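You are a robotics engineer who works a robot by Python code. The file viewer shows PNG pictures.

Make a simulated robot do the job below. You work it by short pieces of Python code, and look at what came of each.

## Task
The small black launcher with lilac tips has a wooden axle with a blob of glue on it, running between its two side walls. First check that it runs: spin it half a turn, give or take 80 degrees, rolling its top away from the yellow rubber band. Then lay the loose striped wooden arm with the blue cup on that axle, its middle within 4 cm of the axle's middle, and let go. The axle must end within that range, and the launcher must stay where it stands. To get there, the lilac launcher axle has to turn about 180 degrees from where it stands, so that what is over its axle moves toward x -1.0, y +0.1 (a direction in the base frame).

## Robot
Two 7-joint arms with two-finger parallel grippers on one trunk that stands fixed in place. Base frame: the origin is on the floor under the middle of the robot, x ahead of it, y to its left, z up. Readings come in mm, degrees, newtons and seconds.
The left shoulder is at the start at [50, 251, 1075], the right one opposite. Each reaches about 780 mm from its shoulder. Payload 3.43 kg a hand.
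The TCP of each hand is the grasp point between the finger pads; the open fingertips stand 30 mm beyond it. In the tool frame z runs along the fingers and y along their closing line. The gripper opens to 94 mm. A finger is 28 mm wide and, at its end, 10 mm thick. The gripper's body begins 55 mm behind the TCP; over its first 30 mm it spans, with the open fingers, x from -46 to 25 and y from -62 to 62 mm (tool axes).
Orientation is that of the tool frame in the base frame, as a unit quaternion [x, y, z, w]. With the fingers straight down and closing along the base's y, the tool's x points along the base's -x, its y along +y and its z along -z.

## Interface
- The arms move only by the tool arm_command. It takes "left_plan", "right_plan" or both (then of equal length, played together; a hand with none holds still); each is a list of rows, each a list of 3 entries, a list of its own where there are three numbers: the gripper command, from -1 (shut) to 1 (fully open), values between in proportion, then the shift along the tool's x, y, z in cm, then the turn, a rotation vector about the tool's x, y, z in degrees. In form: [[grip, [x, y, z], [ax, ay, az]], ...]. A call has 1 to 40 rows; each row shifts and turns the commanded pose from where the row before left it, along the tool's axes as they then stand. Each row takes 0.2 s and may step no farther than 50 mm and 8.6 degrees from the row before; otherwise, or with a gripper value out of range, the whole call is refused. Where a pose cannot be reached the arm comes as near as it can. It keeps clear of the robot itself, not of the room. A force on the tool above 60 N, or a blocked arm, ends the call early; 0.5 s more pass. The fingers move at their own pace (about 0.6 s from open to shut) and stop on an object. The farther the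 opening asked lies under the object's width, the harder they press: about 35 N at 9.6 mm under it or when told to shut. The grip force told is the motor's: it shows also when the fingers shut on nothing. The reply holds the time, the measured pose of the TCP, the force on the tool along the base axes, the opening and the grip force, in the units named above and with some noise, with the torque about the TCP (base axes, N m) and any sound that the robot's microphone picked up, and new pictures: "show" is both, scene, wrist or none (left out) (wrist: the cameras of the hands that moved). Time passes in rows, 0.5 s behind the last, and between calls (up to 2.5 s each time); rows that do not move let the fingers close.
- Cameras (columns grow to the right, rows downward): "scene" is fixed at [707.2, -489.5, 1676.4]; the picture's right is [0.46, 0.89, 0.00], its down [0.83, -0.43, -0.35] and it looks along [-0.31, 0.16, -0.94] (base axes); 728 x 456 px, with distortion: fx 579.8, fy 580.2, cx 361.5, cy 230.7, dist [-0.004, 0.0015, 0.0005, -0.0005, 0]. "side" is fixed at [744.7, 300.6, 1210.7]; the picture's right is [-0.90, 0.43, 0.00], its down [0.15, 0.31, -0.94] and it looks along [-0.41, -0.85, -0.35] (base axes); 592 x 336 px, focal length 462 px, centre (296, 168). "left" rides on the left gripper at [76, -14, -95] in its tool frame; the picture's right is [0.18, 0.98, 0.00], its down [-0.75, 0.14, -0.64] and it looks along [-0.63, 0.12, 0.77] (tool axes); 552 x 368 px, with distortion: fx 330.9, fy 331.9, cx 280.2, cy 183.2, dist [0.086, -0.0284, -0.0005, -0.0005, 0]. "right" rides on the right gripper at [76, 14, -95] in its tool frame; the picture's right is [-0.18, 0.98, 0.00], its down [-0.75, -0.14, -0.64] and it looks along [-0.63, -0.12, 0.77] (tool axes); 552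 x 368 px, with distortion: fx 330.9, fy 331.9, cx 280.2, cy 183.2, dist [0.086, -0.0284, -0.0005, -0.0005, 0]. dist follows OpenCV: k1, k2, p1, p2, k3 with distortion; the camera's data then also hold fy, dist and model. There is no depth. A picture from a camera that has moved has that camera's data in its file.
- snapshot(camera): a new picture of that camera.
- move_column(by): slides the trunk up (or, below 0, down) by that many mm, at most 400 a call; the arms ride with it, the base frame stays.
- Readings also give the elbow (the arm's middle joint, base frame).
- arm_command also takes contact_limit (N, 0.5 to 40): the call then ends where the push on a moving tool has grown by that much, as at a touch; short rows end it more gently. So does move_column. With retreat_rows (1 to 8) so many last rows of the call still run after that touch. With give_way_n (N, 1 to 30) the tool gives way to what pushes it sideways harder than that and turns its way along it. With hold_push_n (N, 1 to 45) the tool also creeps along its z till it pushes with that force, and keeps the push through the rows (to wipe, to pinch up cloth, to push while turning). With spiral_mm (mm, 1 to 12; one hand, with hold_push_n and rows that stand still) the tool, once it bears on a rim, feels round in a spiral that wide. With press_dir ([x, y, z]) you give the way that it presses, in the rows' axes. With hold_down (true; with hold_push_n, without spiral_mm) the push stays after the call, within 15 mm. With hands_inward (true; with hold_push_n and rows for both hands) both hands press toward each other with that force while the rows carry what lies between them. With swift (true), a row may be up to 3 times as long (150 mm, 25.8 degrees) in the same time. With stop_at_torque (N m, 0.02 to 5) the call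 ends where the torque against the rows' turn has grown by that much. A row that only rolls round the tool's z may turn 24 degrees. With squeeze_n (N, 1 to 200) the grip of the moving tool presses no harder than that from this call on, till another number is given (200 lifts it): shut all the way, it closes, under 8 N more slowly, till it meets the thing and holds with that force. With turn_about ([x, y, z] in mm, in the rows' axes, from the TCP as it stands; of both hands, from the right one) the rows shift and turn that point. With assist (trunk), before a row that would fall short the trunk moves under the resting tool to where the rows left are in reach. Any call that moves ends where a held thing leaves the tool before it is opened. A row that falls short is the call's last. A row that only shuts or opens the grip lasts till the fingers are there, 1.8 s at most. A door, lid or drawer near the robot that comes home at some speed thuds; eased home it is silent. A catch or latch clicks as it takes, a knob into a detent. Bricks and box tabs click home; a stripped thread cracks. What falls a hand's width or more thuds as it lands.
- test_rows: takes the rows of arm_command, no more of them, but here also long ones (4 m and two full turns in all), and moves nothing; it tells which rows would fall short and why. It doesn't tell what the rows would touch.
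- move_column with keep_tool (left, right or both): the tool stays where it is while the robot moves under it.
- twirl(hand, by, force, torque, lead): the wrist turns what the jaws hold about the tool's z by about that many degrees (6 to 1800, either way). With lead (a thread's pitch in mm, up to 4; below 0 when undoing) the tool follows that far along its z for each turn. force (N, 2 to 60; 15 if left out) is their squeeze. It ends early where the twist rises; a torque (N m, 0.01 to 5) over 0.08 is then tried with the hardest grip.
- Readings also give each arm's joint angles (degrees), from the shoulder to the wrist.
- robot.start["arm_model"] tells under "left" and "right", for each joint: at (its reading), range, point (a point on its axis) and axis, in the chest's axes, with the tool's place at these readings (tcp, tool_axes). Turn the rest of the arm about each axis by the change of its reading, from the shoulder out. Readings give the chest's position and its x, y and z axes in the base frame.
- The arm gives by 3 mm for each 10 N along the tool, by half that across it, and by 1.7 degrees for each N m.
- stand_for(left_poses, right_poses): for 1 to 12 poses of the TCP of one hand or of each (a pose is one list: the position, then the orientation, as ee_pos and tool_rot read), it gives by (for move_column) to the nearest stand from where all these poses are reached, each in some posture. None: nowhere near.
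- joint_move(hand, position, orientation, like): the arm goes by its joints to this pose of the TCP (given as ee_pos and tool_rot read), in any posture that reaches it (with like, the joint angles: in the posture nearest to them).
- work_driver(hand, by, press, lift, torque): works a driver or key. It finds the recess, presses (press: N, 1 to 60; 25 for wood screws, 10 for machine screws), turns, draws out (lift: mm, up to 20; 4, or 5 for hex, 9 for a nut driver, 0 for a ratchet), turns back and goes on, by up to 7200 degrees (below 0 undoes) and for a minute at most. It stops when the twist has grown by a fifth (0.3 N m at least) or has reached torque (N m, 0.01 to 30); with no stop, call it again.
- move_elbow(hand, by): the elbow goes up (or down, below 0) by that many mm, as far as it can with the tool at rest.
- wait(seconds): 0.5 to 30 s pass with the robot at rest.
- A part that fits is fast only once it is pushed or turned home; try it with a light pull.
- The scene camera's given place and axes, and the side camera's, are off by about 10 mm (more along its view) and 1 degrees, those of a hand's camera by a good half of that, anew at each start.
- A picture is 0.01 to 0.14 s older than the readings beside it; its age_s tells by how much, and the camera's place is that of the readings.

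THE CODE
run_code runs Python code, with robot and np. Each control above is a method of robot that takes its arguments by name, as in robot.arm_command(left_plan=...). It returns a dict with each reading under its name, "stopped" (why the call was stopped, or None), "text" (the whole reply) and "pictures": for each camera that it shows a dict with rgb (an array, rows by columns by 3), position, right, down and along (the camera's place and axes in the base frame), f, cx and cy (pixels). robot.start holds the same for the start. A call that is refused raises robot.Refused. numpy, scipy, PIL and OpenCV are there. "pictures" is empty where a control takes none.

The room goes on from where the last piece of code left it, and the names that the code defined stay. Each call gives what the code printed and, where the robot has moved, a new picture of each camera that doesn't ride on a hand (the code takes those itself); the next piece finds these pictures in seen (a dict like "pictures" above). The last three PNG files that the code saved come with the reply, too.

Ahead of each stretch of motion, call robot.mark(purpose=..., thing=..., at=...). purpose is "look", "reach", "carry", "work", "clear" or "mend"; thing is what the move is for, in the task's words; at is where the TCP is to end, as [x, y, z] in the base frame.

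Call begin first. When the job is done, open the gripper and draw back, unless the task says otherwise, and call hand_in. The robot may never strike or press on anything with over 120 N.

Request:
begin()

```text
The code runs in /workdir/runs/start0.
t: 0.0
left_ee_pos: [396.1, -73.4, 1072.3]
left_tool_rot: [-0.001, 1.0, 0.0, 0.0]
left_contact_force: [-0.3, -0.3, 0.4]
left_moment: [0.02, 0.02, 0.01]
left_gripper_width: 93.9
left_gripper_force: 0.1
left_joint angles: [113.0, -7.1, -82.2, 66.6, -70.5, 103.0, -102.3]
left_elbow: [319.9, 195.6, 1192.5]
right_ee_pos: [313.1, -331.6, 1079.5]
right_tool_rot: [0.001, 1.0, 0.0, 0.001]
right_contact_force: [0.5, 0.0, 0.0]
right_moment: [0.02, 0.02, -0.02]
right_gripper_width: 93.9
right_gripper_force: 0.1
right_joint angles: [-6.7, 119.8, 32.8, 117.7, -52.3, 95.5, -139.7]
right_elbow: [82.8, -504.3, 1230.4]
trunk travel left (down, up): [-291.0, 141.0]
chest position: [-1.1, -0.2, 1075.5]
chest axes: [[1.0, 0.0, 0.0], [0.0, 1.0, 0.0], [0.0, 0.0, 1.0]]
at 0 s; pictures: scene, side
```

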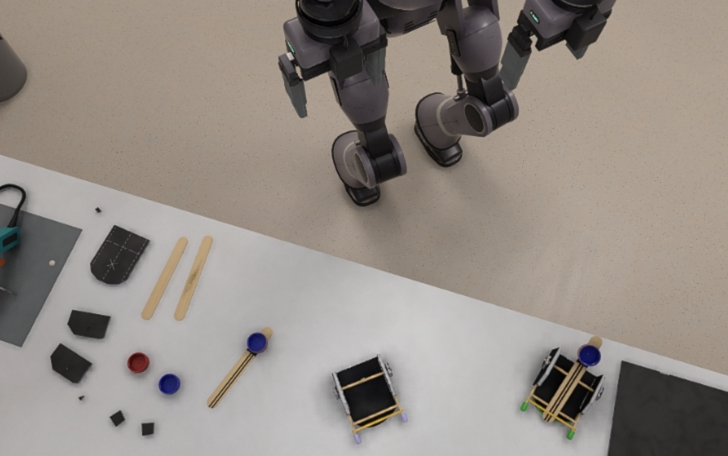

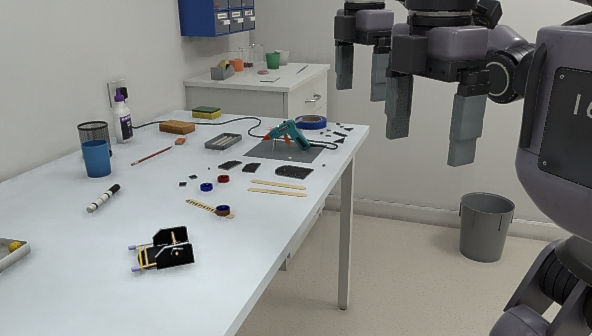

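```python
import numpy as np, cv2
from PIL import Image
print(robot.start.keys())
print(robot.start['arm_model'])
P={}
for c in ['scene','side','left','right']:
    r=robot.snapshot(camera=c)
    P[c]=r['pictures'][c]
    print(c,{k:v for k,v in P[c].items() if k!='rgb'})
def crop(p,x0,y0,x1,y1,s,name):
    a=p['rgb'] if isinstance(p,dict) else p
    im=Image.fromarray(np.asarray(a).astype(np.uint8)).crop((x0,y0,x1,y1)).resize(((x1-x0)*s,(y1-y0)*s),Image.BICUBIC); im.save(name)
crop(P['scene'],310,340,430,456,8,'a.png')
crop(P['side'],115,210,215,285,10,'b.png')
Image.fromarray(np.vstack([P['left']['rgb'],P['right']['rgb']])).save('c.png')
```

```text
dict_keys(['stopped', 'text', 't', 'left_ee_pos', 'left_tool_rot', 'left_contact_force', 'left_moment', 'left_gripper_width', 'left_gripper_force', 'left_joint angles', 'left_elbow', 'right_ee_pos', 'right_tool_rot', 'right_contact_force', 'right_moment', 'right_gripper_width', 'right_gripper_force', 'right_joint angles', 'right_elbow', 'trunk travel left (down, up)', 'chest position', 'chest axes', 'pictures', 'arm_model'])
{'left': {'at': [113.04, -7.1, -82.17, 66.62, -70.48, 102.98, -102.33], 'range': [[-66.0, 170.0], [-23.0, 147.0], [-147.0, 147.0], [2.0, 144.0], [-164.0, 164.0], [-115.0, 115.0], [-172.0, 172.0]], 'point': [[50.0, 186.7, 0.0], [50.0, 251.1, 0.0], [131.5, 240.1, 34.7], [318.4, 194.7, 117.1], [355.9, 112.5, 144.4], [397.0, -73.8, 188.5], [397.0, -73.8, 133.5]], 'axis': [[0.0, -1.0, 0.0], [-0.3913, 0.0, 0.9203], [-0.9132, 0.1236, -0.3883], [0.3722, -0.1352, -0.9183], [-0.2099, 0.9514, -0.2251], [0.9765, 0.2155, 0.0002], [-0.0003, 0.0005, 1.0]], 'slides': [False, False, False, False, False, False, False], 'tcp': [397.0, -73.9, -1.5], 'tool_axes': [[-1.0, -0.002, -0.0003], [-0.002, 1.0, -0.0005], [0.0003, -0.0005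, -1.0]]}, 'right': {'at': [-6.71, 119.82, 32.84, 117.73, -52.34, 95.52, -139.66], 'range': [[-66.0, 170.0], [-23.0, 147.0], [-147.0, 147.0], [2.0, 144.0], [-164.0, 164.0], [-115.0, 115.0], [-172.0, 172.0]], 'point': [[50.0, -186.7, 0.0], [50.0, -251.1, 0.0], [55.2, -328.6, 44.1], [85.1, -503.9, 154.3], [164.4, -457.6, 175.5], [313.3, -331.8, 194.4], [313.4, -331.8, 139.4]], 'axis': [[0.0, -1.0, 0.0], [-0.9931, 0.0, 0.1169], [0.0581, -0.8676, 0.4938], [-0.4534, 0.4178, 0.7873], [0.7602, 0.6424, 0.0969], [-0.6454, 0.7638, -0.0009], [0.001, -0.0003, -1.0]], 'slides': [False, False, False, False, False, False, False], 'tcp': [313.5, -331.8, 4.4], 'tool_axes': [[-1.0, 0.0026, -0.001], [0.0026, 1.0, -0.0003], [0.001, -0.0003, -1.0]]}}
scene {'position': array([ 707.2, -489.5, 1676.4]), 'right': array([0.4646, 0.8855, 0.    ]), 'down': array([ 0.829 , -0.4349, -0.3517]), 'along': array([-0.3114,  0.1634, -0.9361]), 'f': 579.8, 'cx': 361.5, 'cy': 230.7, 'fy': 580.2, 'dist': array([-0.004 ,  0.0015,  0.0005, -0.0005,  0.    ]), 'model': 'radial', 'age_s': 0.032}
side {'position': array([ 744.7,  300.6, 1210.7]), 'right': array([-0.9015,  0.4328,  0.    ]), 'down': array([ 0.1494,  0.3112, -0.9385]), 'along': array([-0.4062, -0.846 , -0.3452]), 'f': 461.6, 'cx': 296.0, 'cy': 168.0, 'age_s': 0.026}
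left {'position': array([ 321.3,  -89.1, 1167.2]), 'right': array([-0.1846,  0.9828, -0.0012]), 'down': array([0.754 , 0.1424, 0.6412]), 'along': array([ 0.6303,  0.1174, -0.7674]), 'f': 330.9, 'cx': 280.2, 'cy': 183.2, 'fy': 331.9, 'dist': array([ 0.086 , -0.0284, -0.0005, -0.0005,  0.    ]), 'model': 'radial', 'age_s': 0.035}
right {'position': array([ 238.1, -317. , 1177.8]), 'right': array([1.875e-01, 9.822e-01, 4.000e-04]), 'down': array([ 0.7524, -0.1439,  0.6429]), 'along': array([ 0.6315, -0.1203, -0.766 ]), 'f': 330.9, 'cx': 280.2, 'cy': 183.2, 'fy': 331.9, 'dist': array([ 0.086 , -0.0284, -0.0005, -0.0005,  0.    ]), 'model': 'radial', 'age_s': 0.027}
at 0 s; pictures: a.png, b.png, c.png
```

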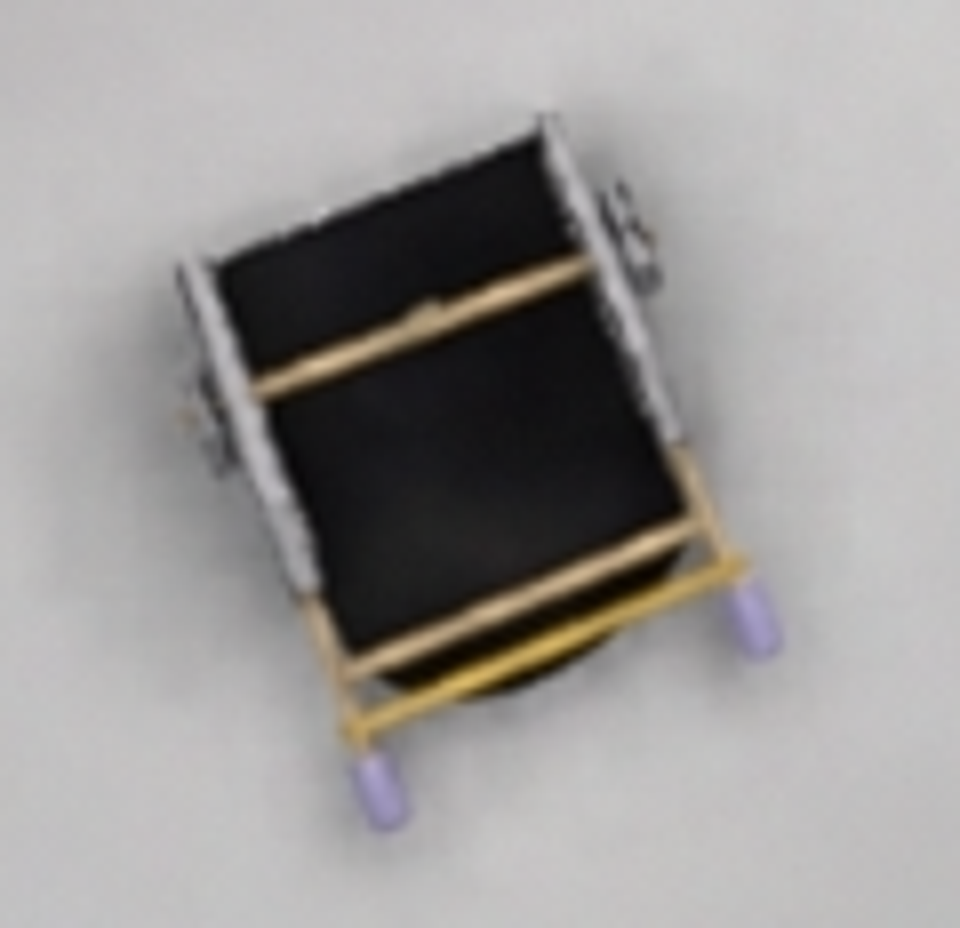

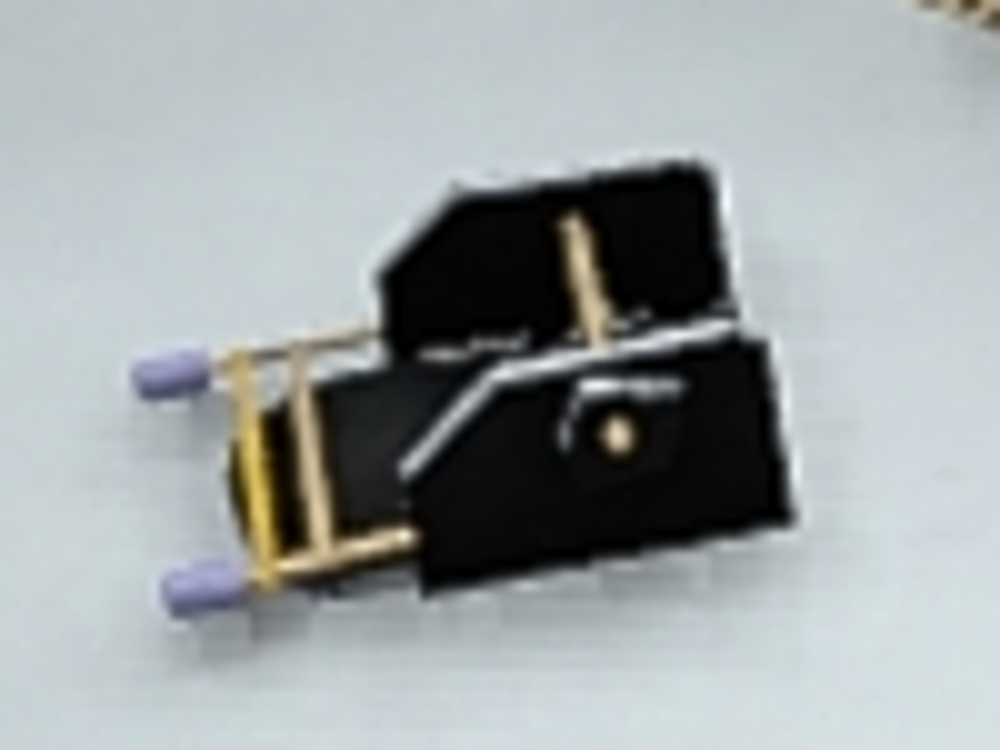

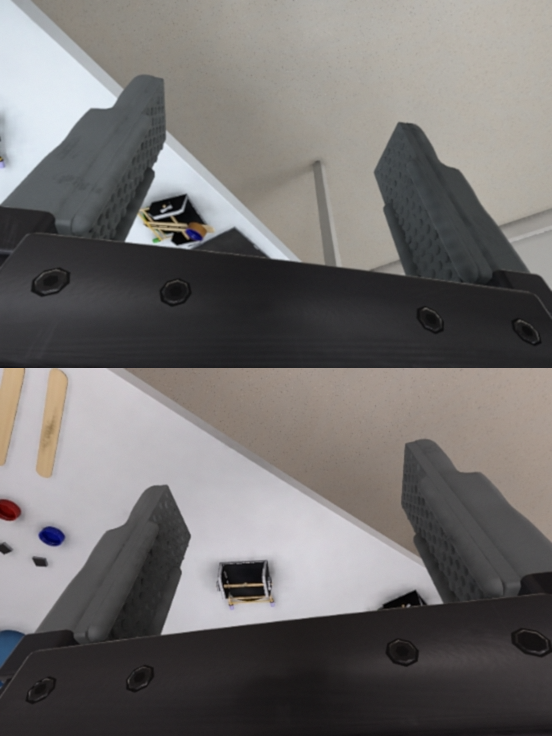

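```python
from scipy.spatial.transform import Rotation as Rot
np.set_printoptions(precision=2,suppress=True)
def Kd(p):
    return np.array([[p['f'],0,p['cx']],[0,p.get('fy',p['f']),p['cy']],[0,0,1.]]), np.array(p.get('dist',np.zeros(5)),float)
def Rc(p): return np.array([p['right'],p['down'],p['along']],float)
def ray(p,uv):
    K,d=Kd(p); n=cv2.undistortPoints(np.array([[uv]],float),K,d)[0,0]
    v=Rc(p).T@np.array([n[0],n[1],1]); return np.array(p['position'],float), v/np.linalg.norm(v)
def proj(p,X):
    K,d=Kd(p); X=np.atleast_2d(X).astype(float); c=(X-p['position'])@Rc(p).T
    return cv2.projectPoints(c,np.zeros(3),np.zeros(3),K,d)[0][:,0]
def tri(*obs):
    A=np.zeros((3,3));b=np.zeros(3);rs=[]
    for p,uv in obs:
        o,v=ray(p,uv);M=np.eye(3)-np.outer(v,v);A+=M;b+=M@o;rs.append((o,M))
    X=np.linalg.solve(A,b);return X,np.array([np.linalg.norm(M@(X-o)) for o,M in rs])
def onz(p,uv,z):
    o,v=ray(p,uv);return o+v*(z-o[2])/v[2]
def cu(x,y,x0,y0,s): return (x0+x/s-.5,y0+y/s-.5)
S=lambda x,y:(P['scene'],cu(x,y,310,340,8)); D=lambda x,y:(P['side'],cu(x,y,115,210,10))
for n,a,b in [('tipfar',S(380,790),D(172,372)),('tipnear',S(755,620),D(207,587)),('axle near end',S(652,238),D(620,435)),('axle far in',S(255,390),D(570,215)),('wall near back top',S(548,120),D(762,325)),('wall far back top',S(190,265),D(708,160))]:
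    print(n,*tri(a,b))
crop(P['right'],205,180,285,250,12,'a.png')
crop(P['scene'],510,325,620,450,8,'b.png')
crop(P['scene'],190,315,290,420,9,'c.png')
```

```text
tipfar [ 693.3  -488.73  789.58] [1.51 1.51]
tipnear [ 698.21 -414.57  788.21] [0.52 0.52]
axle near end [ 631.16 -400.43  807.56] [0.45 0.45]
axle far in [ 622.66 -477.38  810.65] [1.43 1.43]
wall near back top [ 604.53 -408.19  818.12] [0.29 0.29]
wall far back top [ 597.46 -477.87  815.88] [0.78 0.78]
at 0 s; pictures: a.png, b.png, c.png
```

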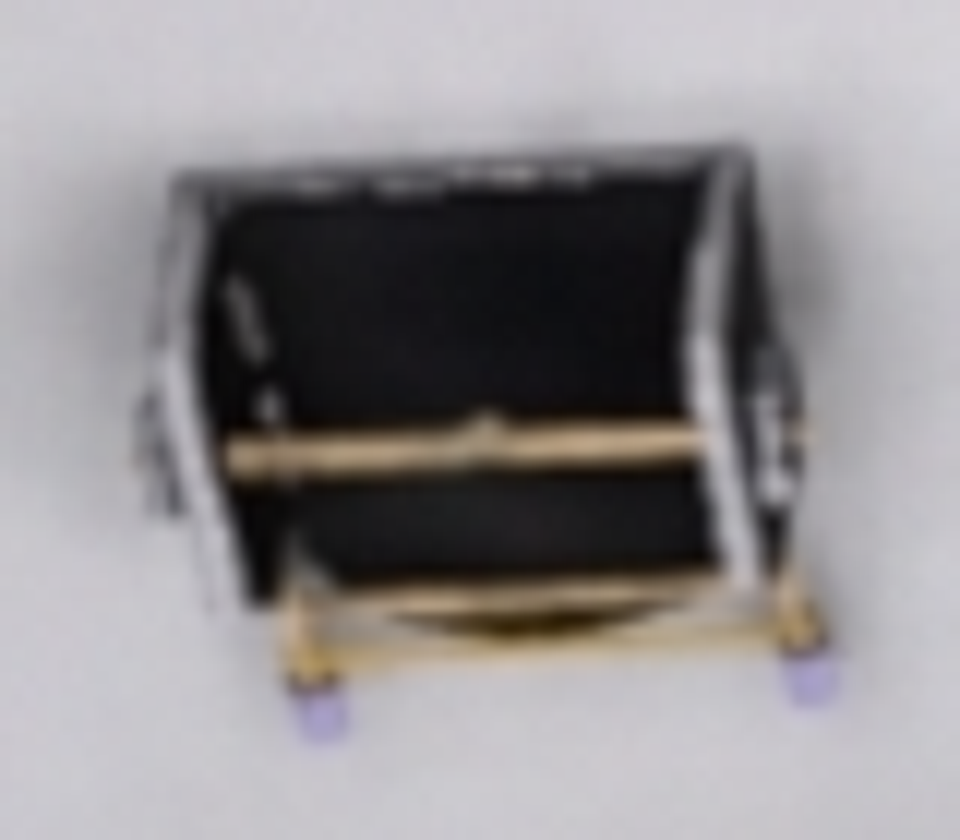

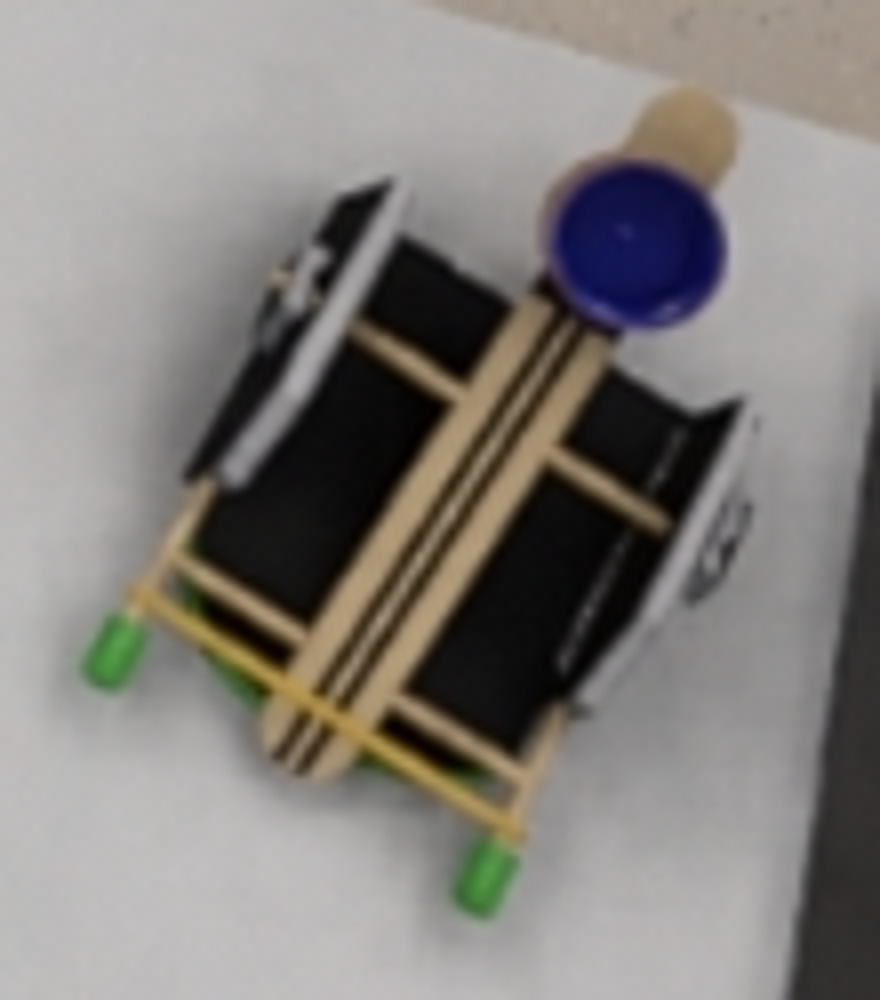

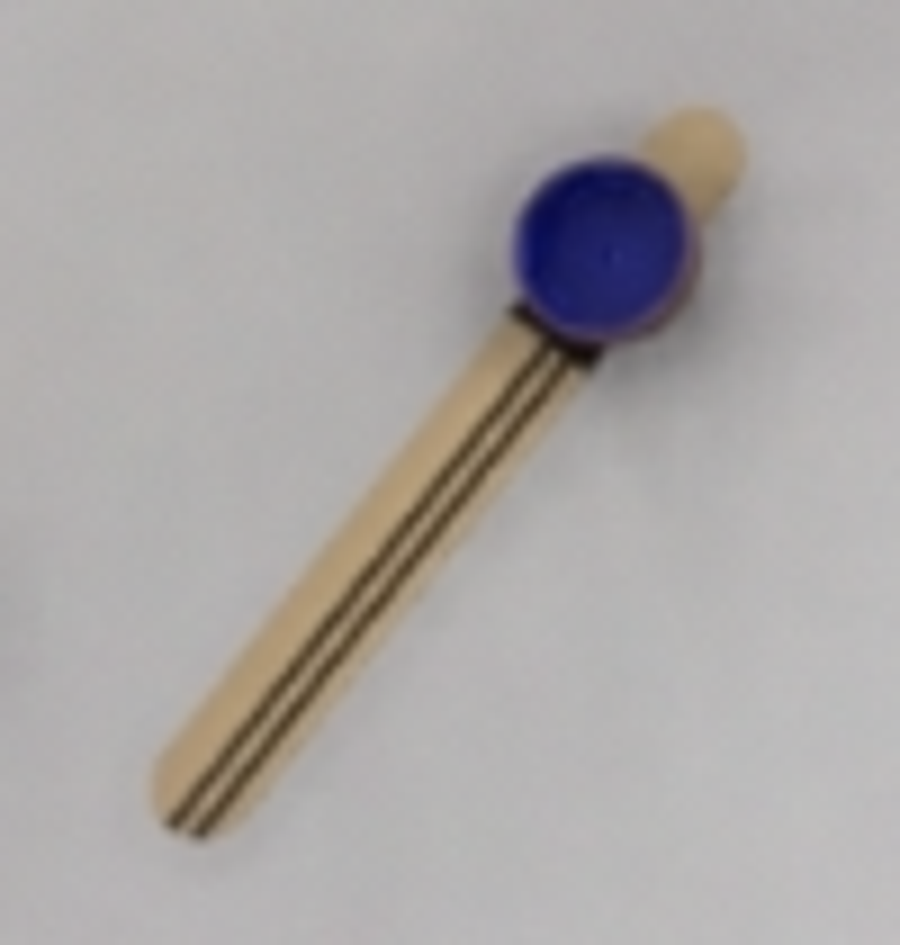

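```python
def avg(c,n=6):
    ps=[robot.snapshot(camera=c)['pictures'][c] for _ in range(n)]
    p=dict(ps[0]); p['rgb']=np.mean([q['rgb'].astype(float) for q in ps],0)
    for k in ['position','right','down','along']: p[k]=np.mean([q[k] for q in ps],0)
    return p
for c in P: P[c]=avg(c)
crop(P['side'],170,150,320,230,8,'a.png')
crop(P['right'],0,0,160,220,5,'b.png')
crop(P['scene'],40,190,290,456,4,'c.png')
```

```text
at 0 s; pictures: a.png, b.png, c.png
```

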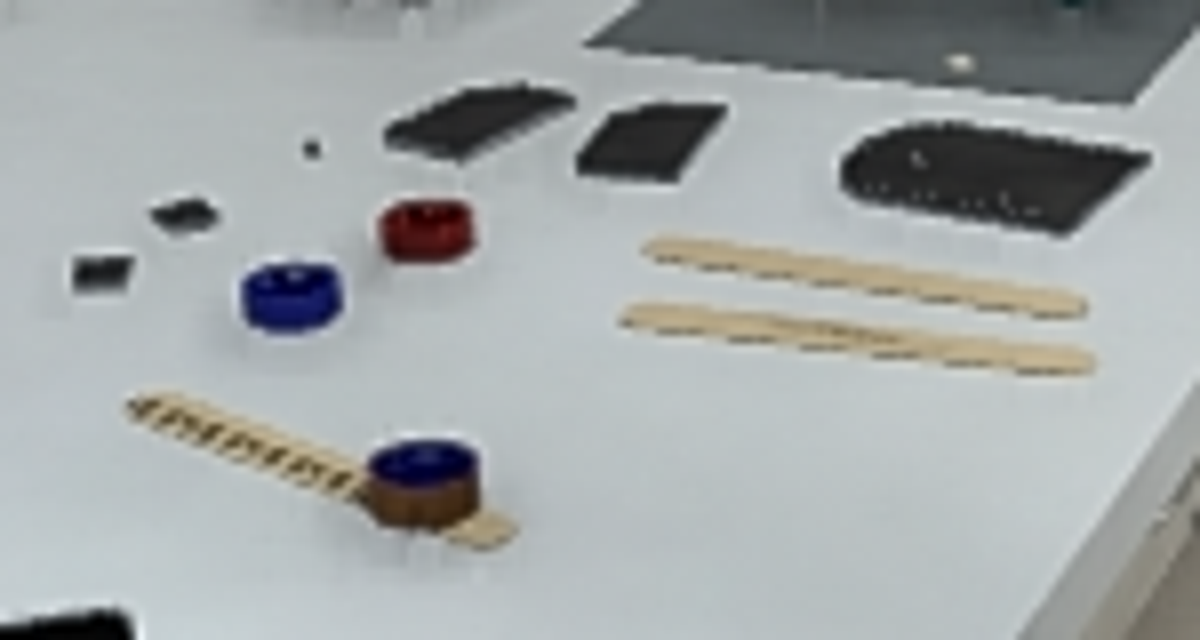

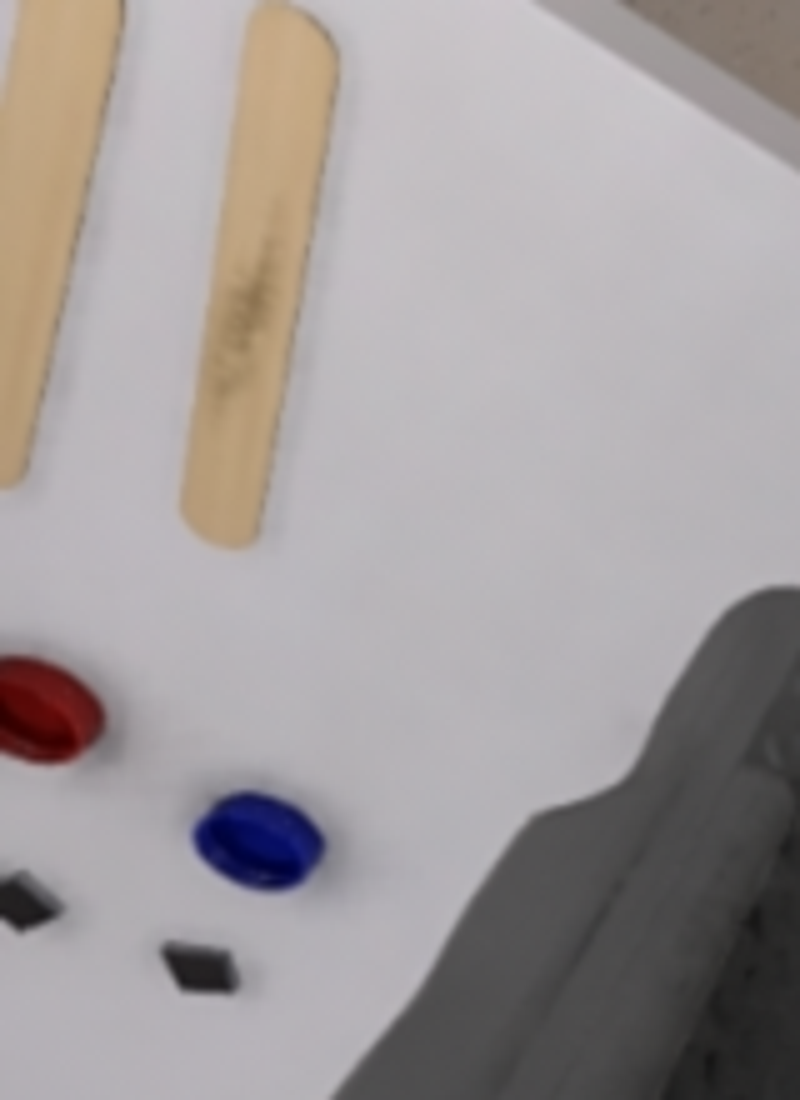

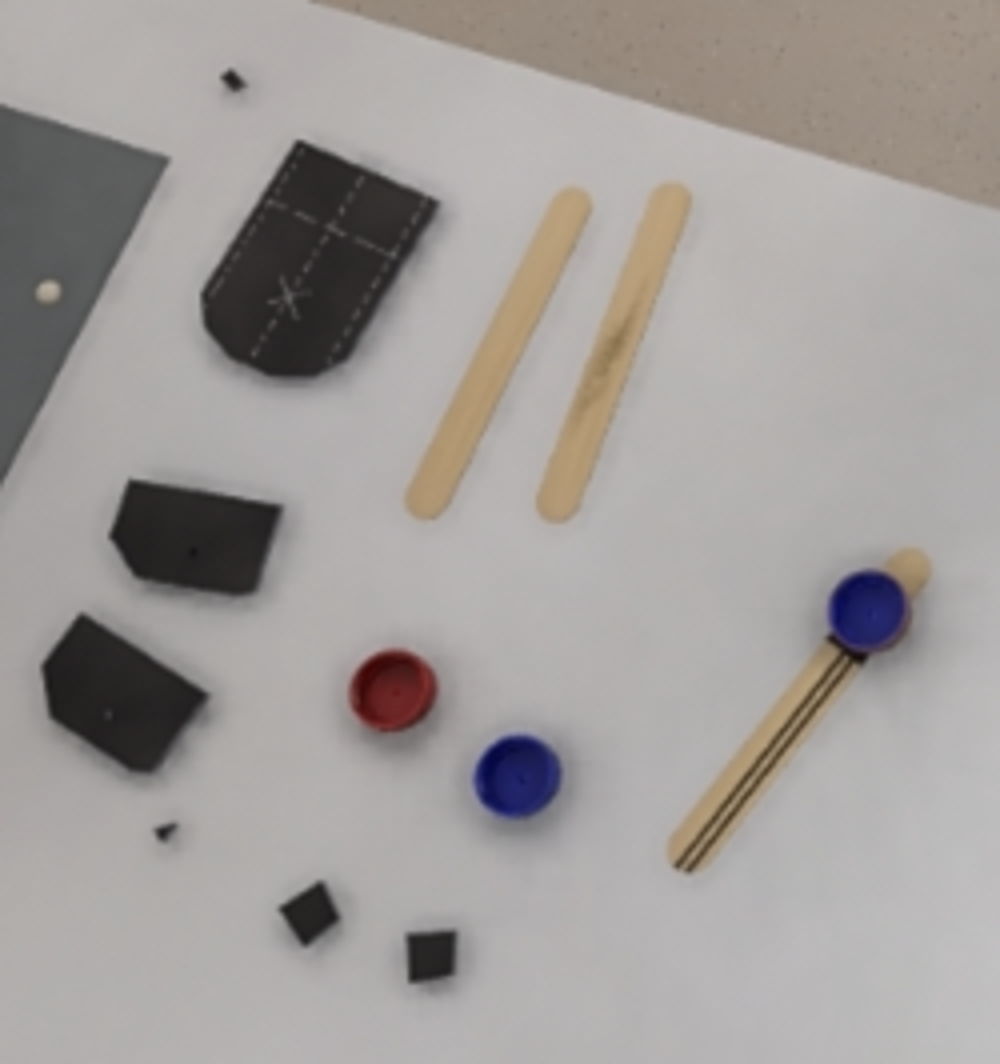

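```python
from scipy.optimize import least_squares
V={'scene':P['scene'],'side':P['side'],'r0':P['right'],'l0':P['left']}
camof={'scene':'scene','side':'side','r0':'right','l0':'left'}
s1=lambda x,y:('scene',cu(x,y,310,340,8)); s2=lambda x,y:('scene',cu(x,y,40,190,4))
d1=lambda x,y:('side',cu(x,y,115,210,10)); d2=lambda x,y:('side',cu(x,y,170,150,8))
r1=lambda x,y:('r0',cu(x,y,205,180,12)); r2=lambda x,y:('r0',cu(x,y,0,0,5))
OBS={
'tipR':[s1(380,790),d1(172,372),r1(322,712)],
'tipL':[s1(755,620),d1(207,587),r1(812,675)],
'axL':[s1(652,238),d1(620,435),r1(812,435)],
'axRin':[s1(255,390),d1(570,215),r1(228,458)],
'sq1':[s2(431,956),d2(103,271),r2(200,968)],
'sq2':[s2(309,913),d2(185,213),r2(22,903)],
'blue':[s2(517,776),d2(292,295),r2(259,841)],
'stickend':[s2(553,522),d2(618,318),r2(215,547)],
'stickend2':[s2(677,182),d2(1098,362),r2(292,8)],
'bit':[s2(165,831),d2(312,149)],
'glue':[s2(48,292),d2(960,62)],
'matc':[s2(170,157),d2(1134,103)],
'armtip':[s2(680,869),d2(128,401)],
'armback':[s2(921,551),d2(510,540)],
'cup':[s2(867,609),d2(424,462)],
}
def corr(p,e):
    q=dict(p); R=Rc(p); U,_,Vt=np.linalg.svd(R); R=U@Vt
    q['position']=np.array(p['position'])+R.T@e[:3]
    R2=Rot.from_rotvec(np.radians(e[3:])).as_matrix()@R
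    q['right'],q['down'],q['along']=R2; return q
cams=['scene','side','right','left']
sig={'scene':[6,6,10,.6,.6,.6],'side':[6,6,10,.6,.6,.6],'right':[3.3,3.3,5,.35,.35,.35],'left':[3.3,3.3,5,.35,.35,.35]}
def BA(extra=None):
    names=list(OBS)
    X0=[tri(*[(V[v],uv) for v,uv in OBS[n]])[0] for n in names]
    def f(x):
        E={c:x[6*i:6*i+6] for i,c in enumerate(cams)}; X=x[24:].reshape(-1,3)
        W={v:corr(V[v],E[camof[v]]) for v in V}
        r=[E[c]/sig[c] for c in cams]
        for n,Xi in zip(names,X):
            for v,uv in OBS[n]: r.append((proj(W[v],Xi)[0]-uv)/.6)
        if extra: r.append(np.array(extra(dict(zip(names,X)),W)))
        return np.concatenate(r)
    s=least_squares(f,np.r_[np.zeros(24),np.ravel(X0)],loss='soft_l1')
    E={c:s.x[6*i:6*i+6] for i,c in enumerate(cams)}
    sd=np.sqrt(np.diag(np.linalg.inv(s.jac.T@s.jac)))[24:].reshape(-1,3)
    X=dict(zip(names,s.x[24:].reshape(-1,3)));W={v:corr(V[v],E[camof[v]]) for v in V}
    for c in cams: print(c,E[c])
    for n,d in zip(names,sd): print(n,X[n],d,[round(float(np.linalg.norm(proj(W[v],X[n])[0]-uv)),1) for v,uv in OBS[n]])
    return E,X,W
E,X,W=BA()
crop(P['side'],115,210,215,285,12,'a.png')
crop(P['left'],125,180,225,260,10,'b.png')
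crop(P['side'],320,0,520,180,5,'c.png')
```

```text
scene [-2.05  0.14 -4.21 -0.19  0.55  0.34]
side [ 2.01 -1.92  0.17  1.01 -0.59 -0.25]
right [ 0.68 -0.11  2.82 -0.06  0.19  0.15]
left [-0.  0.  0.  0.  0. -0.]
tipR [ 686.38 -495.4   771.13] [6.09 5.22 7.27] [0.1, 0.2, 0.2]
tipL [ 691.59 -419.5   771.35] [5.97 4.87 6.99] [0.1, 0.4, 0.3]
axL [ 622.98 -405.21  789.93] [5.42 4.63 6.73] [0.2, 0.1, 0.2]
axRin [ 613.44 -484.89  790.17] [5.53 5.01 7.05] [0.4, 0.4, 0.5]
sq1 [ 529.06 -770.12  761.78] [5.89 7.84 8.79] [0.4, 0.3, 0.2]
sq2 [ 494.3  -805.04  762.2 ] [5.84 8.34 9.  ] [0.5, 0.3, 0.5]
blue [ 483.3  -716.92  765.77] [5.53 7.19 8.52] [0.0, 0.1, 0.1]
stickend [ 395.23 -671.03  760.83] [5.18 6.82 8.61] [0.4, 0.6, 0.4]
stickend2 [ 283.17 -571.71  762.51] [4.93 5.94 8.8 ] [0.0, 0.2, 0.1]
bit [ 439.75 -845.61  761.38] [5.88 8.96 9.72] [0.0, 0.1]
glue [ 208.31 -822.98  762.76] [ 6.25  9.12 10.35] [0.0, 0.0]
matc [ 172.62 -759.55  761.97] [ 6.28  8.38 10.21] [0.2, 0.3]
armtip [ 543.37 -674.91  761.07] [5.72 6.73 8.46] [0.2, 0.3]
armback [ 473.88 -543.74  761.02] [5.1  5.62 8.04] [0.1, 0.1]
cup [ 488.4  -570.88  775.1 ] [5.16 5.75 7.94] [0.0, 0.0]
at 0 s; pictures: a.png, b.png, c.png
```

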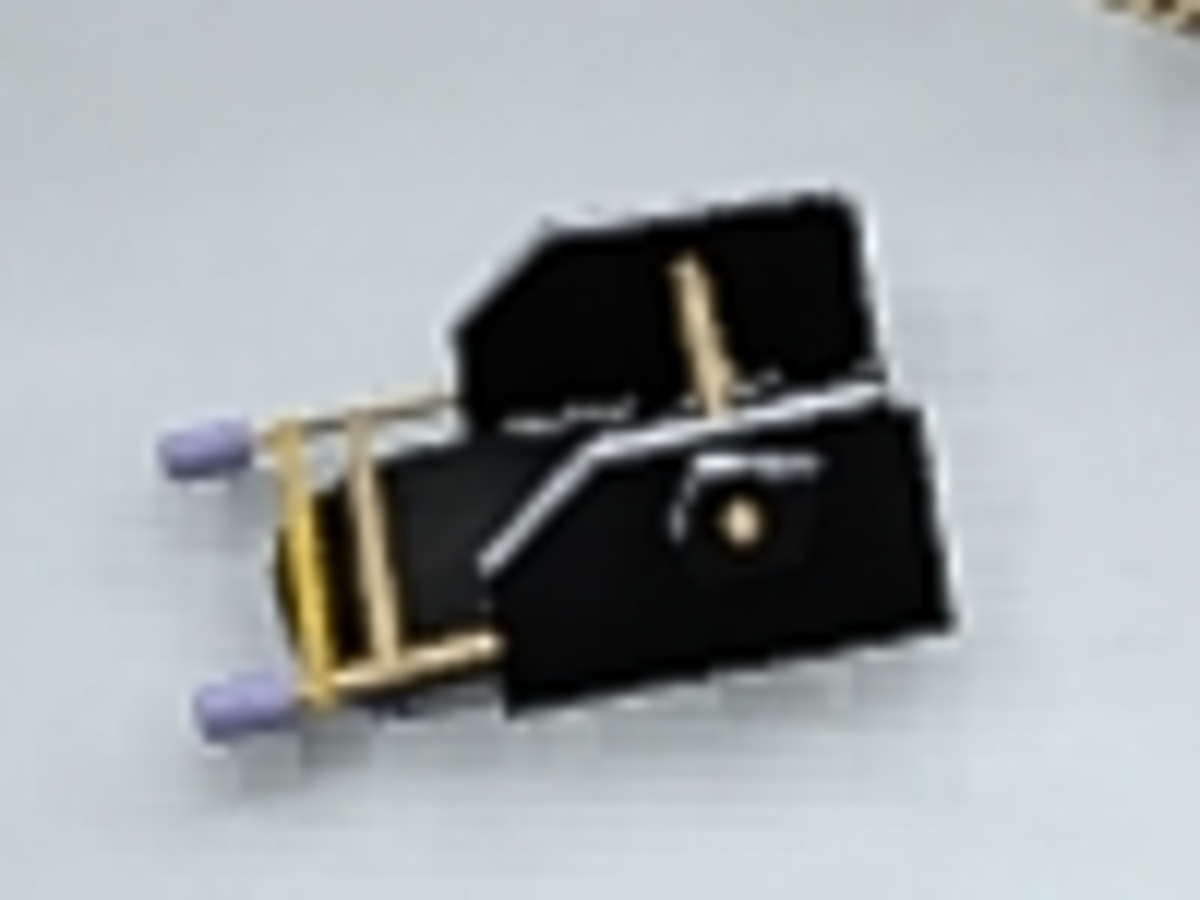

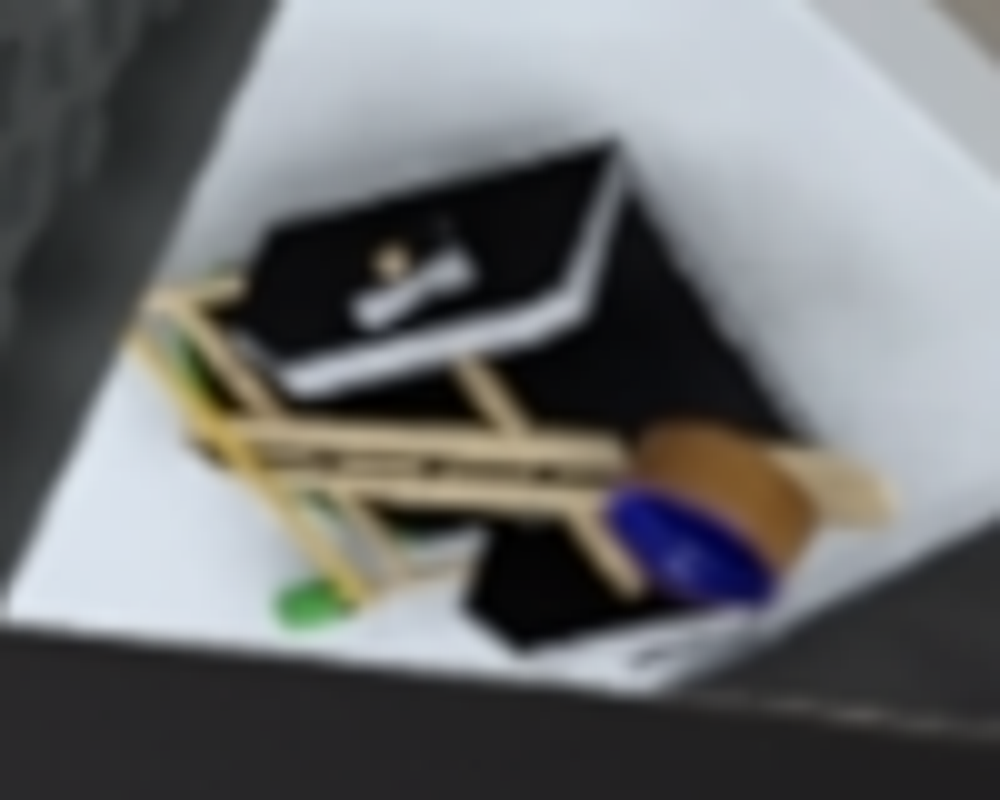

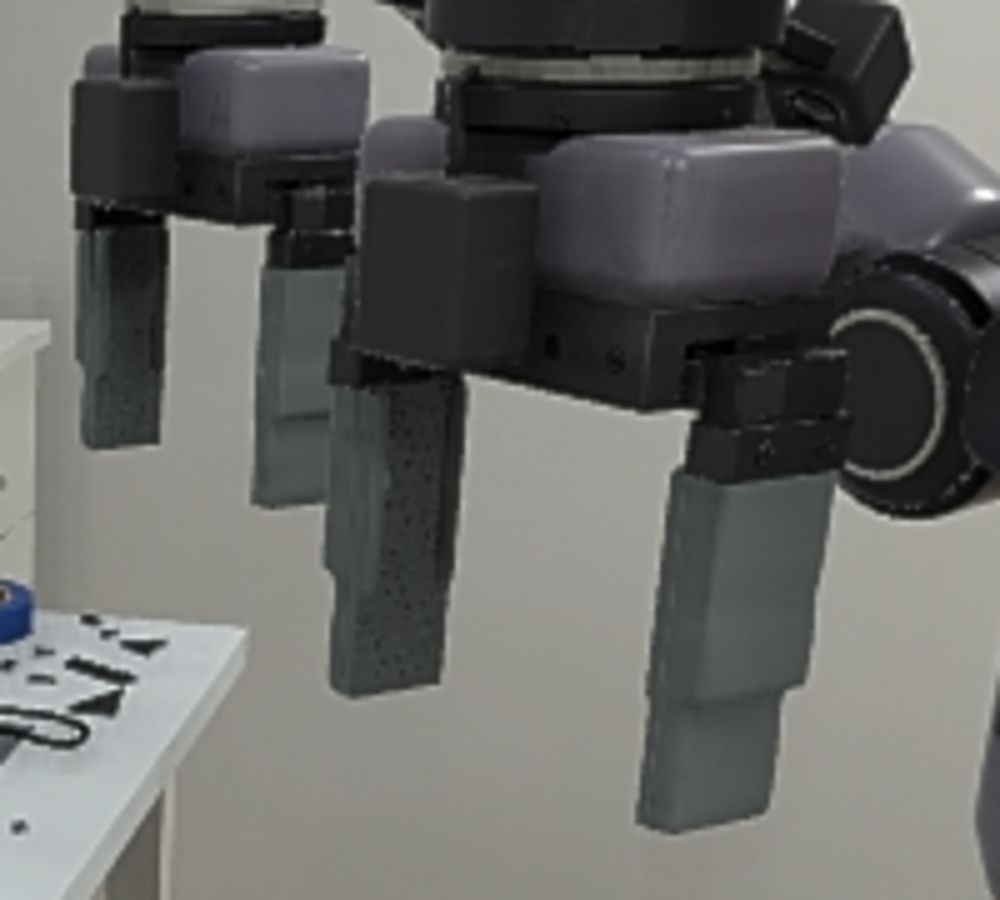

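```python
def pose(r,h='right'): return np.array(r[h+'_ee_pos'],float),Rot.from_quat(r[h+'_tool_rot'])
def toolR(yaw,tilt):
    # fingers down, leaning by tilt toward heading yaw; closing across the heading
    return Rot.from_euler('z',yaw,degrees=True)*Rot.from_euler('y',-tilt,degrees=True)*Rot.from_quat([0,1,0,0])
def rows_from(p0,R0,poses,grips):
    rows=[];p,R=p0,R0
    for (q,Q),g in zip(poses,grips):
        rows.append([float(g),(R.inv().apply(q-p)/10).tolist(),np.degrees((R.inv()*Q).as_rotvec()).tolist()]);p,R=q,Q
    return rows
def ease(n): 
    t=np.arange(1,n+1)/n; return t*t*(3-2*t)
def bez(pts,t):
    pts=[np.array(p,float) for p in pts]
    while len(pts)>1: pts=[a*(1-t)+b*t for a,b in zip(pts,pts[1:])]
    return pts[0]
def path(p0,R0,p1,R1,n,via=()):
    d=(R0.inv()*R1).as_rotvec()
    return [(bez([p0,*via,p1],t),R0*Rot.from_rotvec(d*t)) for t in ease(n)]
for n,uv in [('axRin',(255,390)),('axLin',(590,263)),('axR',(187,415)),('axL',(652,238)),('blob',(425,312))]:
    print(n,onz(W['scene'],s1(*uv)[1],790))
for n,a,b in [('barR',s1(340,672),d1(300,350)),('barL',s1(705,520),d1(322,555)),('bandR',s1(355,730),d1(240,358)),('bandL',s1(735,568),d1(265,572))]:
    print(n,*tri((W[a[0]],a[1]),(W[b[0]],b[1])))
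r=robot.snapshot(camera='right'); p0,R0=pose(r)
yaw=-6.5; Rw=toolR(yaw,13)
u=np.array([np.cos(np.radians(yaw)),np.sin(np.radians(yaw)),0]); a=np.array([-u[1],u[0],0])
mid=np.array([617.5,-451,790.])
zt=Rw.apply([0,0,1])
pc=mid-19.5*a-32*zt
ph=pc-zt*80
print(pc,ph)
print(robot.test_rows(right_plan=rows_from(p0,R0,path(p0,R0,ph,Rw,14,via=[ph-zt*110])+[(pc,Rw)],[0]*15))['text'])
print(robot.stand_for(right_poses=[list(pc)+list(Rw.as_quat())]))
```

```text
axRin [ 613.61 -484.31  790.  ]
axLin [ 621.71 -418.05  790.  ]
axR [ 611.86 -497.56  790.  ]
axL [ 622.98 -405.52  790.  ]
blob [ 615.5  -449.71  790.  ]
barR [ 664.17 -492.73  770.92] [0.24 0.24]
barL [ 671.89 -419.46  771.7 ] [0.26 0.26]
bandR [ 674.56 -494.86  770.82] [0.23 0.23]
bandL [ 681.76 -418.54  771.62] [0.03 0.03]
Traceback (most recent call last):
  File "code5", line 24, in <module>
    r=robot.snapshot(camera='right'); p0,R0=pose(r)
                                            ~~~~^^^
  File "code5", line 2, in pose
    def pose(r,h='right'): return np.array(r[h+'_ee_pos'],float),Rot.from_quat(r[h+'_tool_rot'])
                                           ~^^^^^^^^^^^^^
KeyError: 'right_ee_pos'
at 0 s; pictures: none, as the robot has not moved
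```

```python
print(r.keys(), r['text'])
r=robot.start; p0,R0=pose(r)
yaw=-6.5; Rw=toolR(yaw,13)
u=np.array([np.cos(np.radians(yaw)),np.sin(np.radians(yaw)),0]); a=np.array([-u[1],u[0],0])
mid=np.array([617.5,-451,790.])
zt=Rw.apply([0,0,1])
pc=mid-19.5*a-32*zt
ph=pc-zt*80
print(pc,ph)
pp=path(p0,R0,ph,Rw,16,via=[ph-zt*110])+path(ph,Rw,pc,Rw,4)
print(robot.test_rows(right_plan=rows_from(p0,R0,pp,[0]*20))['text'])
print(robot.stand_for(right_poses=[[float(v) for v in list(pc)+list(Rw.as_quat())]]))
```

```text
dict_keys(['stopped', 'text', 'taken', 'pictures']) taken
[ 608.14 -469.56  821.18] [ 590.26 -467.52  899.13]
right hand would fall short: row 15, 17, 18, 19, 20 (row 15: joint 1, 7 at its end (1 is at the shoulder); short by 8.0 mm and 0.0 degrees; another posture of the arm reaches the last pose; with assist the robot looks for a place from which the rows are in reach)
{'stopped': None, 'text': 'by: None', 'by': None, 'pictures': {}}
at 0 s; pictures: scene, side
```

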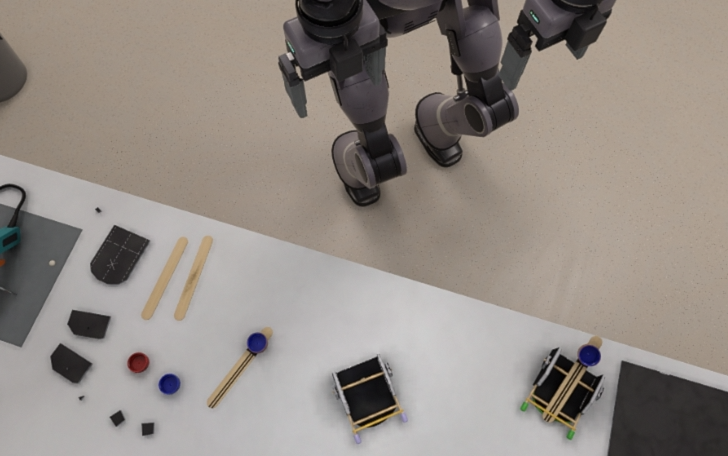

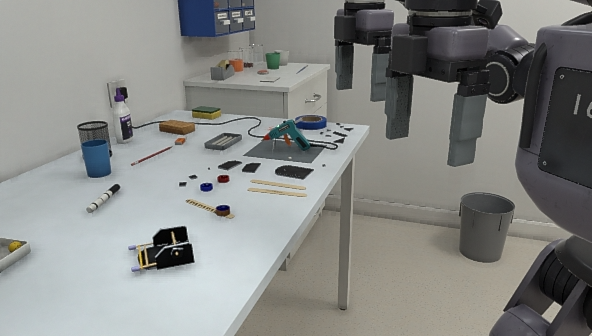

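```python
AM=robot.start['arm_model']['right']
lo,hi=np.array(AM['range']).T
def FK(q,chest=np.array([-1.1,-.2,1075.5]),full=False):
    T=np.eye(4);pts=[]
    for i in range(7):
        ax=np.array(AM['axis'][i]);ax/=np.linalg.norm(ax);pt=np.array(AM['point'][i])
        pts.append(T[:3,:3]@pt+T[:3,3]+chest)
        Rm=Rot.from_rotvec(ax*np.radians(q[i]-AM['at'][i])).as_matrix()
        Ti=np.eye(4);Ti[:3,:3]=Rm;Ti[:3,3]=pt-Rm@pt;T=T@Ti
    p=T[:3,:3]@AM['tcp']+T[:3,3]+chest;R=Rot.from_matrix(T[:3,:3]@np.array(AM['tool_axes']).T)
    return (p,R,pts) if full else (p,R)
def IK(p,R,q0,dz=0):
    ch=np.array([-1.1,-.2,1075.5+dz])
    def f(q):
        a_,B=FK(q,ch);return np.r_[a_-p,np.degrees((R.inv()*B).as_rotvec())*3,(q-q0)*.003]
    s=least_squares(f,np.clip(q0,lo+1,hi-1),bounds=(lo,hi),max_nfev=60);return s.x,np.linalg.norm(s.fun[:6])
q0=np.array(AM['at'])
rng=np.random.default_rng(0)
print(IK(pc,Rw,q0))
for i in range(25):
    q,e=IK(pc,Rw,rng.uniform(lo,hi))
    if e<1: print(q.round(),round(e,2),FK(q,full=True)[2][3])
for tilt in [10,13,16,20,25,30]:
    R=toolR(yaw,tilt); p=mid-19.5*a-32*R.apply([0,0,1])
    print(tilt,robot.stand_for(right_poses=[[float(v) for v in list(p)+list(R.as_quat())]])['text'])
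```

```text
(array([ -66.  ,  146.97,   14.39,   61.48,  -39.2 ,   37.23, -172.  ]), np.float64(29.993017416094858))
[ 100.   12.  147.   40. -139.  -54.  -31.] 0.0 [ 335.83 -324.76 1110.45]
[ 89.   3. 108.  40. -95. -67. -39.] 0.0 [ 344.59 -288.32 1063.38]
[  61.   24.   -2.   40. -164.   90.  169.] 0.0 [ 295.62 -373.52  960.88]
[ 61.  27.  -8.  40.  22. -89.  -9.] 0.0 [ 292.61 -381.86  963.66]
[ 68.  38. -48.  40.  57. -81.   1.] 0.01 [ 280.46 -422.07  996.96]
[  61.   24.   -2.   40. -164.   90.  169.] 0.0 [ 295.62 -373.52  960.88]
[ 64.  34. -32.  40.  44. -85.  -2.] 0.0 [ 283.59 -409.41  981.33]
[ 64.  34. -32.  40.  44. -85.  -2.] 0.01 [ 283.57 -409.47  981.38]
[ 77.   3.  74.  40. 119.  80. 144.] 0.0 [ 338.07 -287.34 1012.02]
[ 65.  35. -35.  40.  46. -84.  -1.] 0.01 [ 282.95 -411.74  983.69]
[100.  12. 147.  40.  41.  54. 149.] 0.0 [ 335.83 -324.71 1110.56]
10 by: None
13 by: None
16 by: 0.0
20 by: -100.0
25 by: -100.0
30 by: -100.0
at 0 s; pictures: scene, side
```

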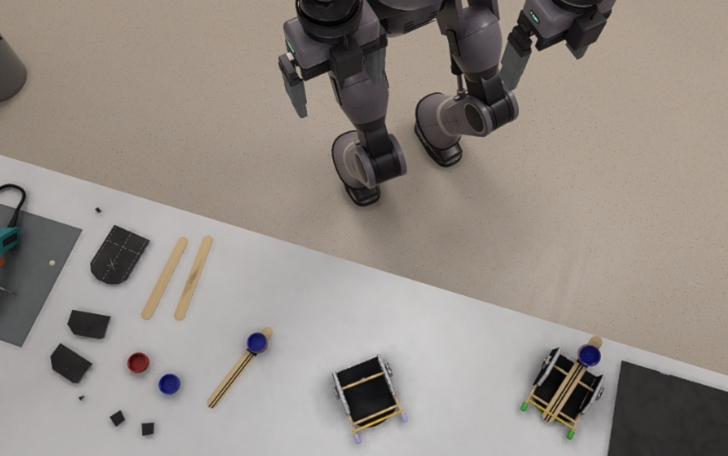

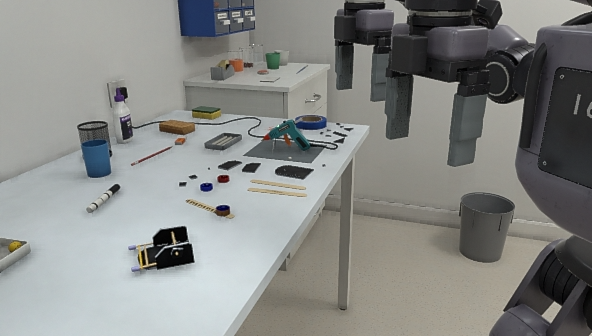

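```python
def toolF(yaw,tilt): return toolR(yaw,tilt)*Rot.from_euler('z',180,degrees=True)
L=lambda p,R:[float(v) for v in list(p)+list(R.as_quat())]
for tilt in [8,10,12,14]:
    Rw=toolF(yaw,tilt); zt=Rw.apply([0,0,1]); pc=mid+19.5*a-32*zt; ph=pc-80*zt
    q,e=IK(ph,Rw,np.array([80,45,-70,40,-100,75,10.]));q2,e2=IK(pc,Rw,q)
    print(tilt,q.round(),round(e,1),q2.round(),round(e2,1),robot.stand_for(right_poses=[L(pc,Rw),L(ph,Rw)])['text'])
Rw=toolF(yaw,12); zt=Rw.apply([0,0,1]); pc=mid+19.5*a-32*zt; ph=pc-90*zt
qh,e=IK(ph,Rw,np.array([80,45,-70,40,-100,75,10.]))
for t in np.linspace(0,1,11):
    p,R,pts=FK(q0+(qh-q0)*t,full=True);print(round(t,1),p,R.apply([0,0,1]),pts[3])
Rp=toolF(-62,26);pk=np.array([488,-571,768])-25*Rp.apply([0,0,1])
print(IK(pk,Rp,qh))
Rl=toolF(yaw,11);pl=mid-12*u+[0,0,12]-25*Rl.apply([0,0,1])
print(IK(pl,Rl,qh))
print(robot.stand_for(right_poses=[L(pk,Rp),L(pl,Rl)])['text'])
```

```text
8 [  86.   39.  -75.   44. -103.   88.   10.] 0.0 [  79.   34.  -75.   34. -103.   79.    5.] 0.0 by: None
10 [  84.   43.  -74.   50. -103.   87.   13.] 0.0 [  78.   37.  -75.   39. -104.   77.    8.] 0.0 by: None
12 [  83.   45.  -74.   55. -104.   85.   15.] 0.0 [  77.   39.  -75.   44. -104.   76.   11.] 0.0 by: 0.0
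14 [  82.   48.  -73.   60. -104.   83.   17.] 0.0 [  76.   42.  -74.   48. -105.   74.   13.] 0.0 by: 0.0
0.0 [ 312.4 -332.  1079.9] [ 0. -0. -1.] [  84.  -504.1 1229.8]
0.1 [ 334.62 -384.56 1081.93] [ 0.11  0.1  -0.99] [  62.4  -523.55 1196.53]
0.2 [ 352.34 -433.94 1069.53] [ 0.19  0.18 -0.97] [  52.02 -537.72 1158.57]
0.3 [ 370.2  -473.34 1043.39] [ 0.25  0.24 -0.94] [  53.74 -546.24 1119.5 ]
0.4 [ 391.95 -498.05 1007.68] [ 0.28  0.29 -0.91] [  67.32 -548.88 1083.  ]
0.5 [ 419.24 -506.39  968.54] [ 0.28  0.32 -0.9 ] [  91.41 -545.6  1052.52]
0.6 [ 451.51 -499.97  932.43] [ 0.26  0.33 -0.91] [ 123.73 -536.54 1030.95]
0.7 [ 486.88 -483.14  904.8 ] [ 0.23  0.31 -0.92] [ 161.23 -522.02 1020.32]
0.8 [ 523.33 -461.87  889.66] [ 0.2   0.25 -0.95] [ 200.44 -502.47 1021.67]
0.9 [ 559.49 -442.22  890.13] [ 0.19  0.14 -0.97] [ 237.82 -478.49 1034.93]
1.0 [ 594.51 -428.75  909.33] [ 0.21 -0.02 -0.98] [ 270.05 -450.72 1059.03]
(array([  64.99,   68.84,  -77.82,   80.05, -123.15,   71.3 ,   80.22]), np.float64(0.0004740257347413926))
(array([  76.76,   42.44,  -74.4 ,   46.07, -103.31,   77.07,    9.24]), np.float64(0.00010230814794924973))
by: 0.0
at 0 s; pictures: scene, side
```

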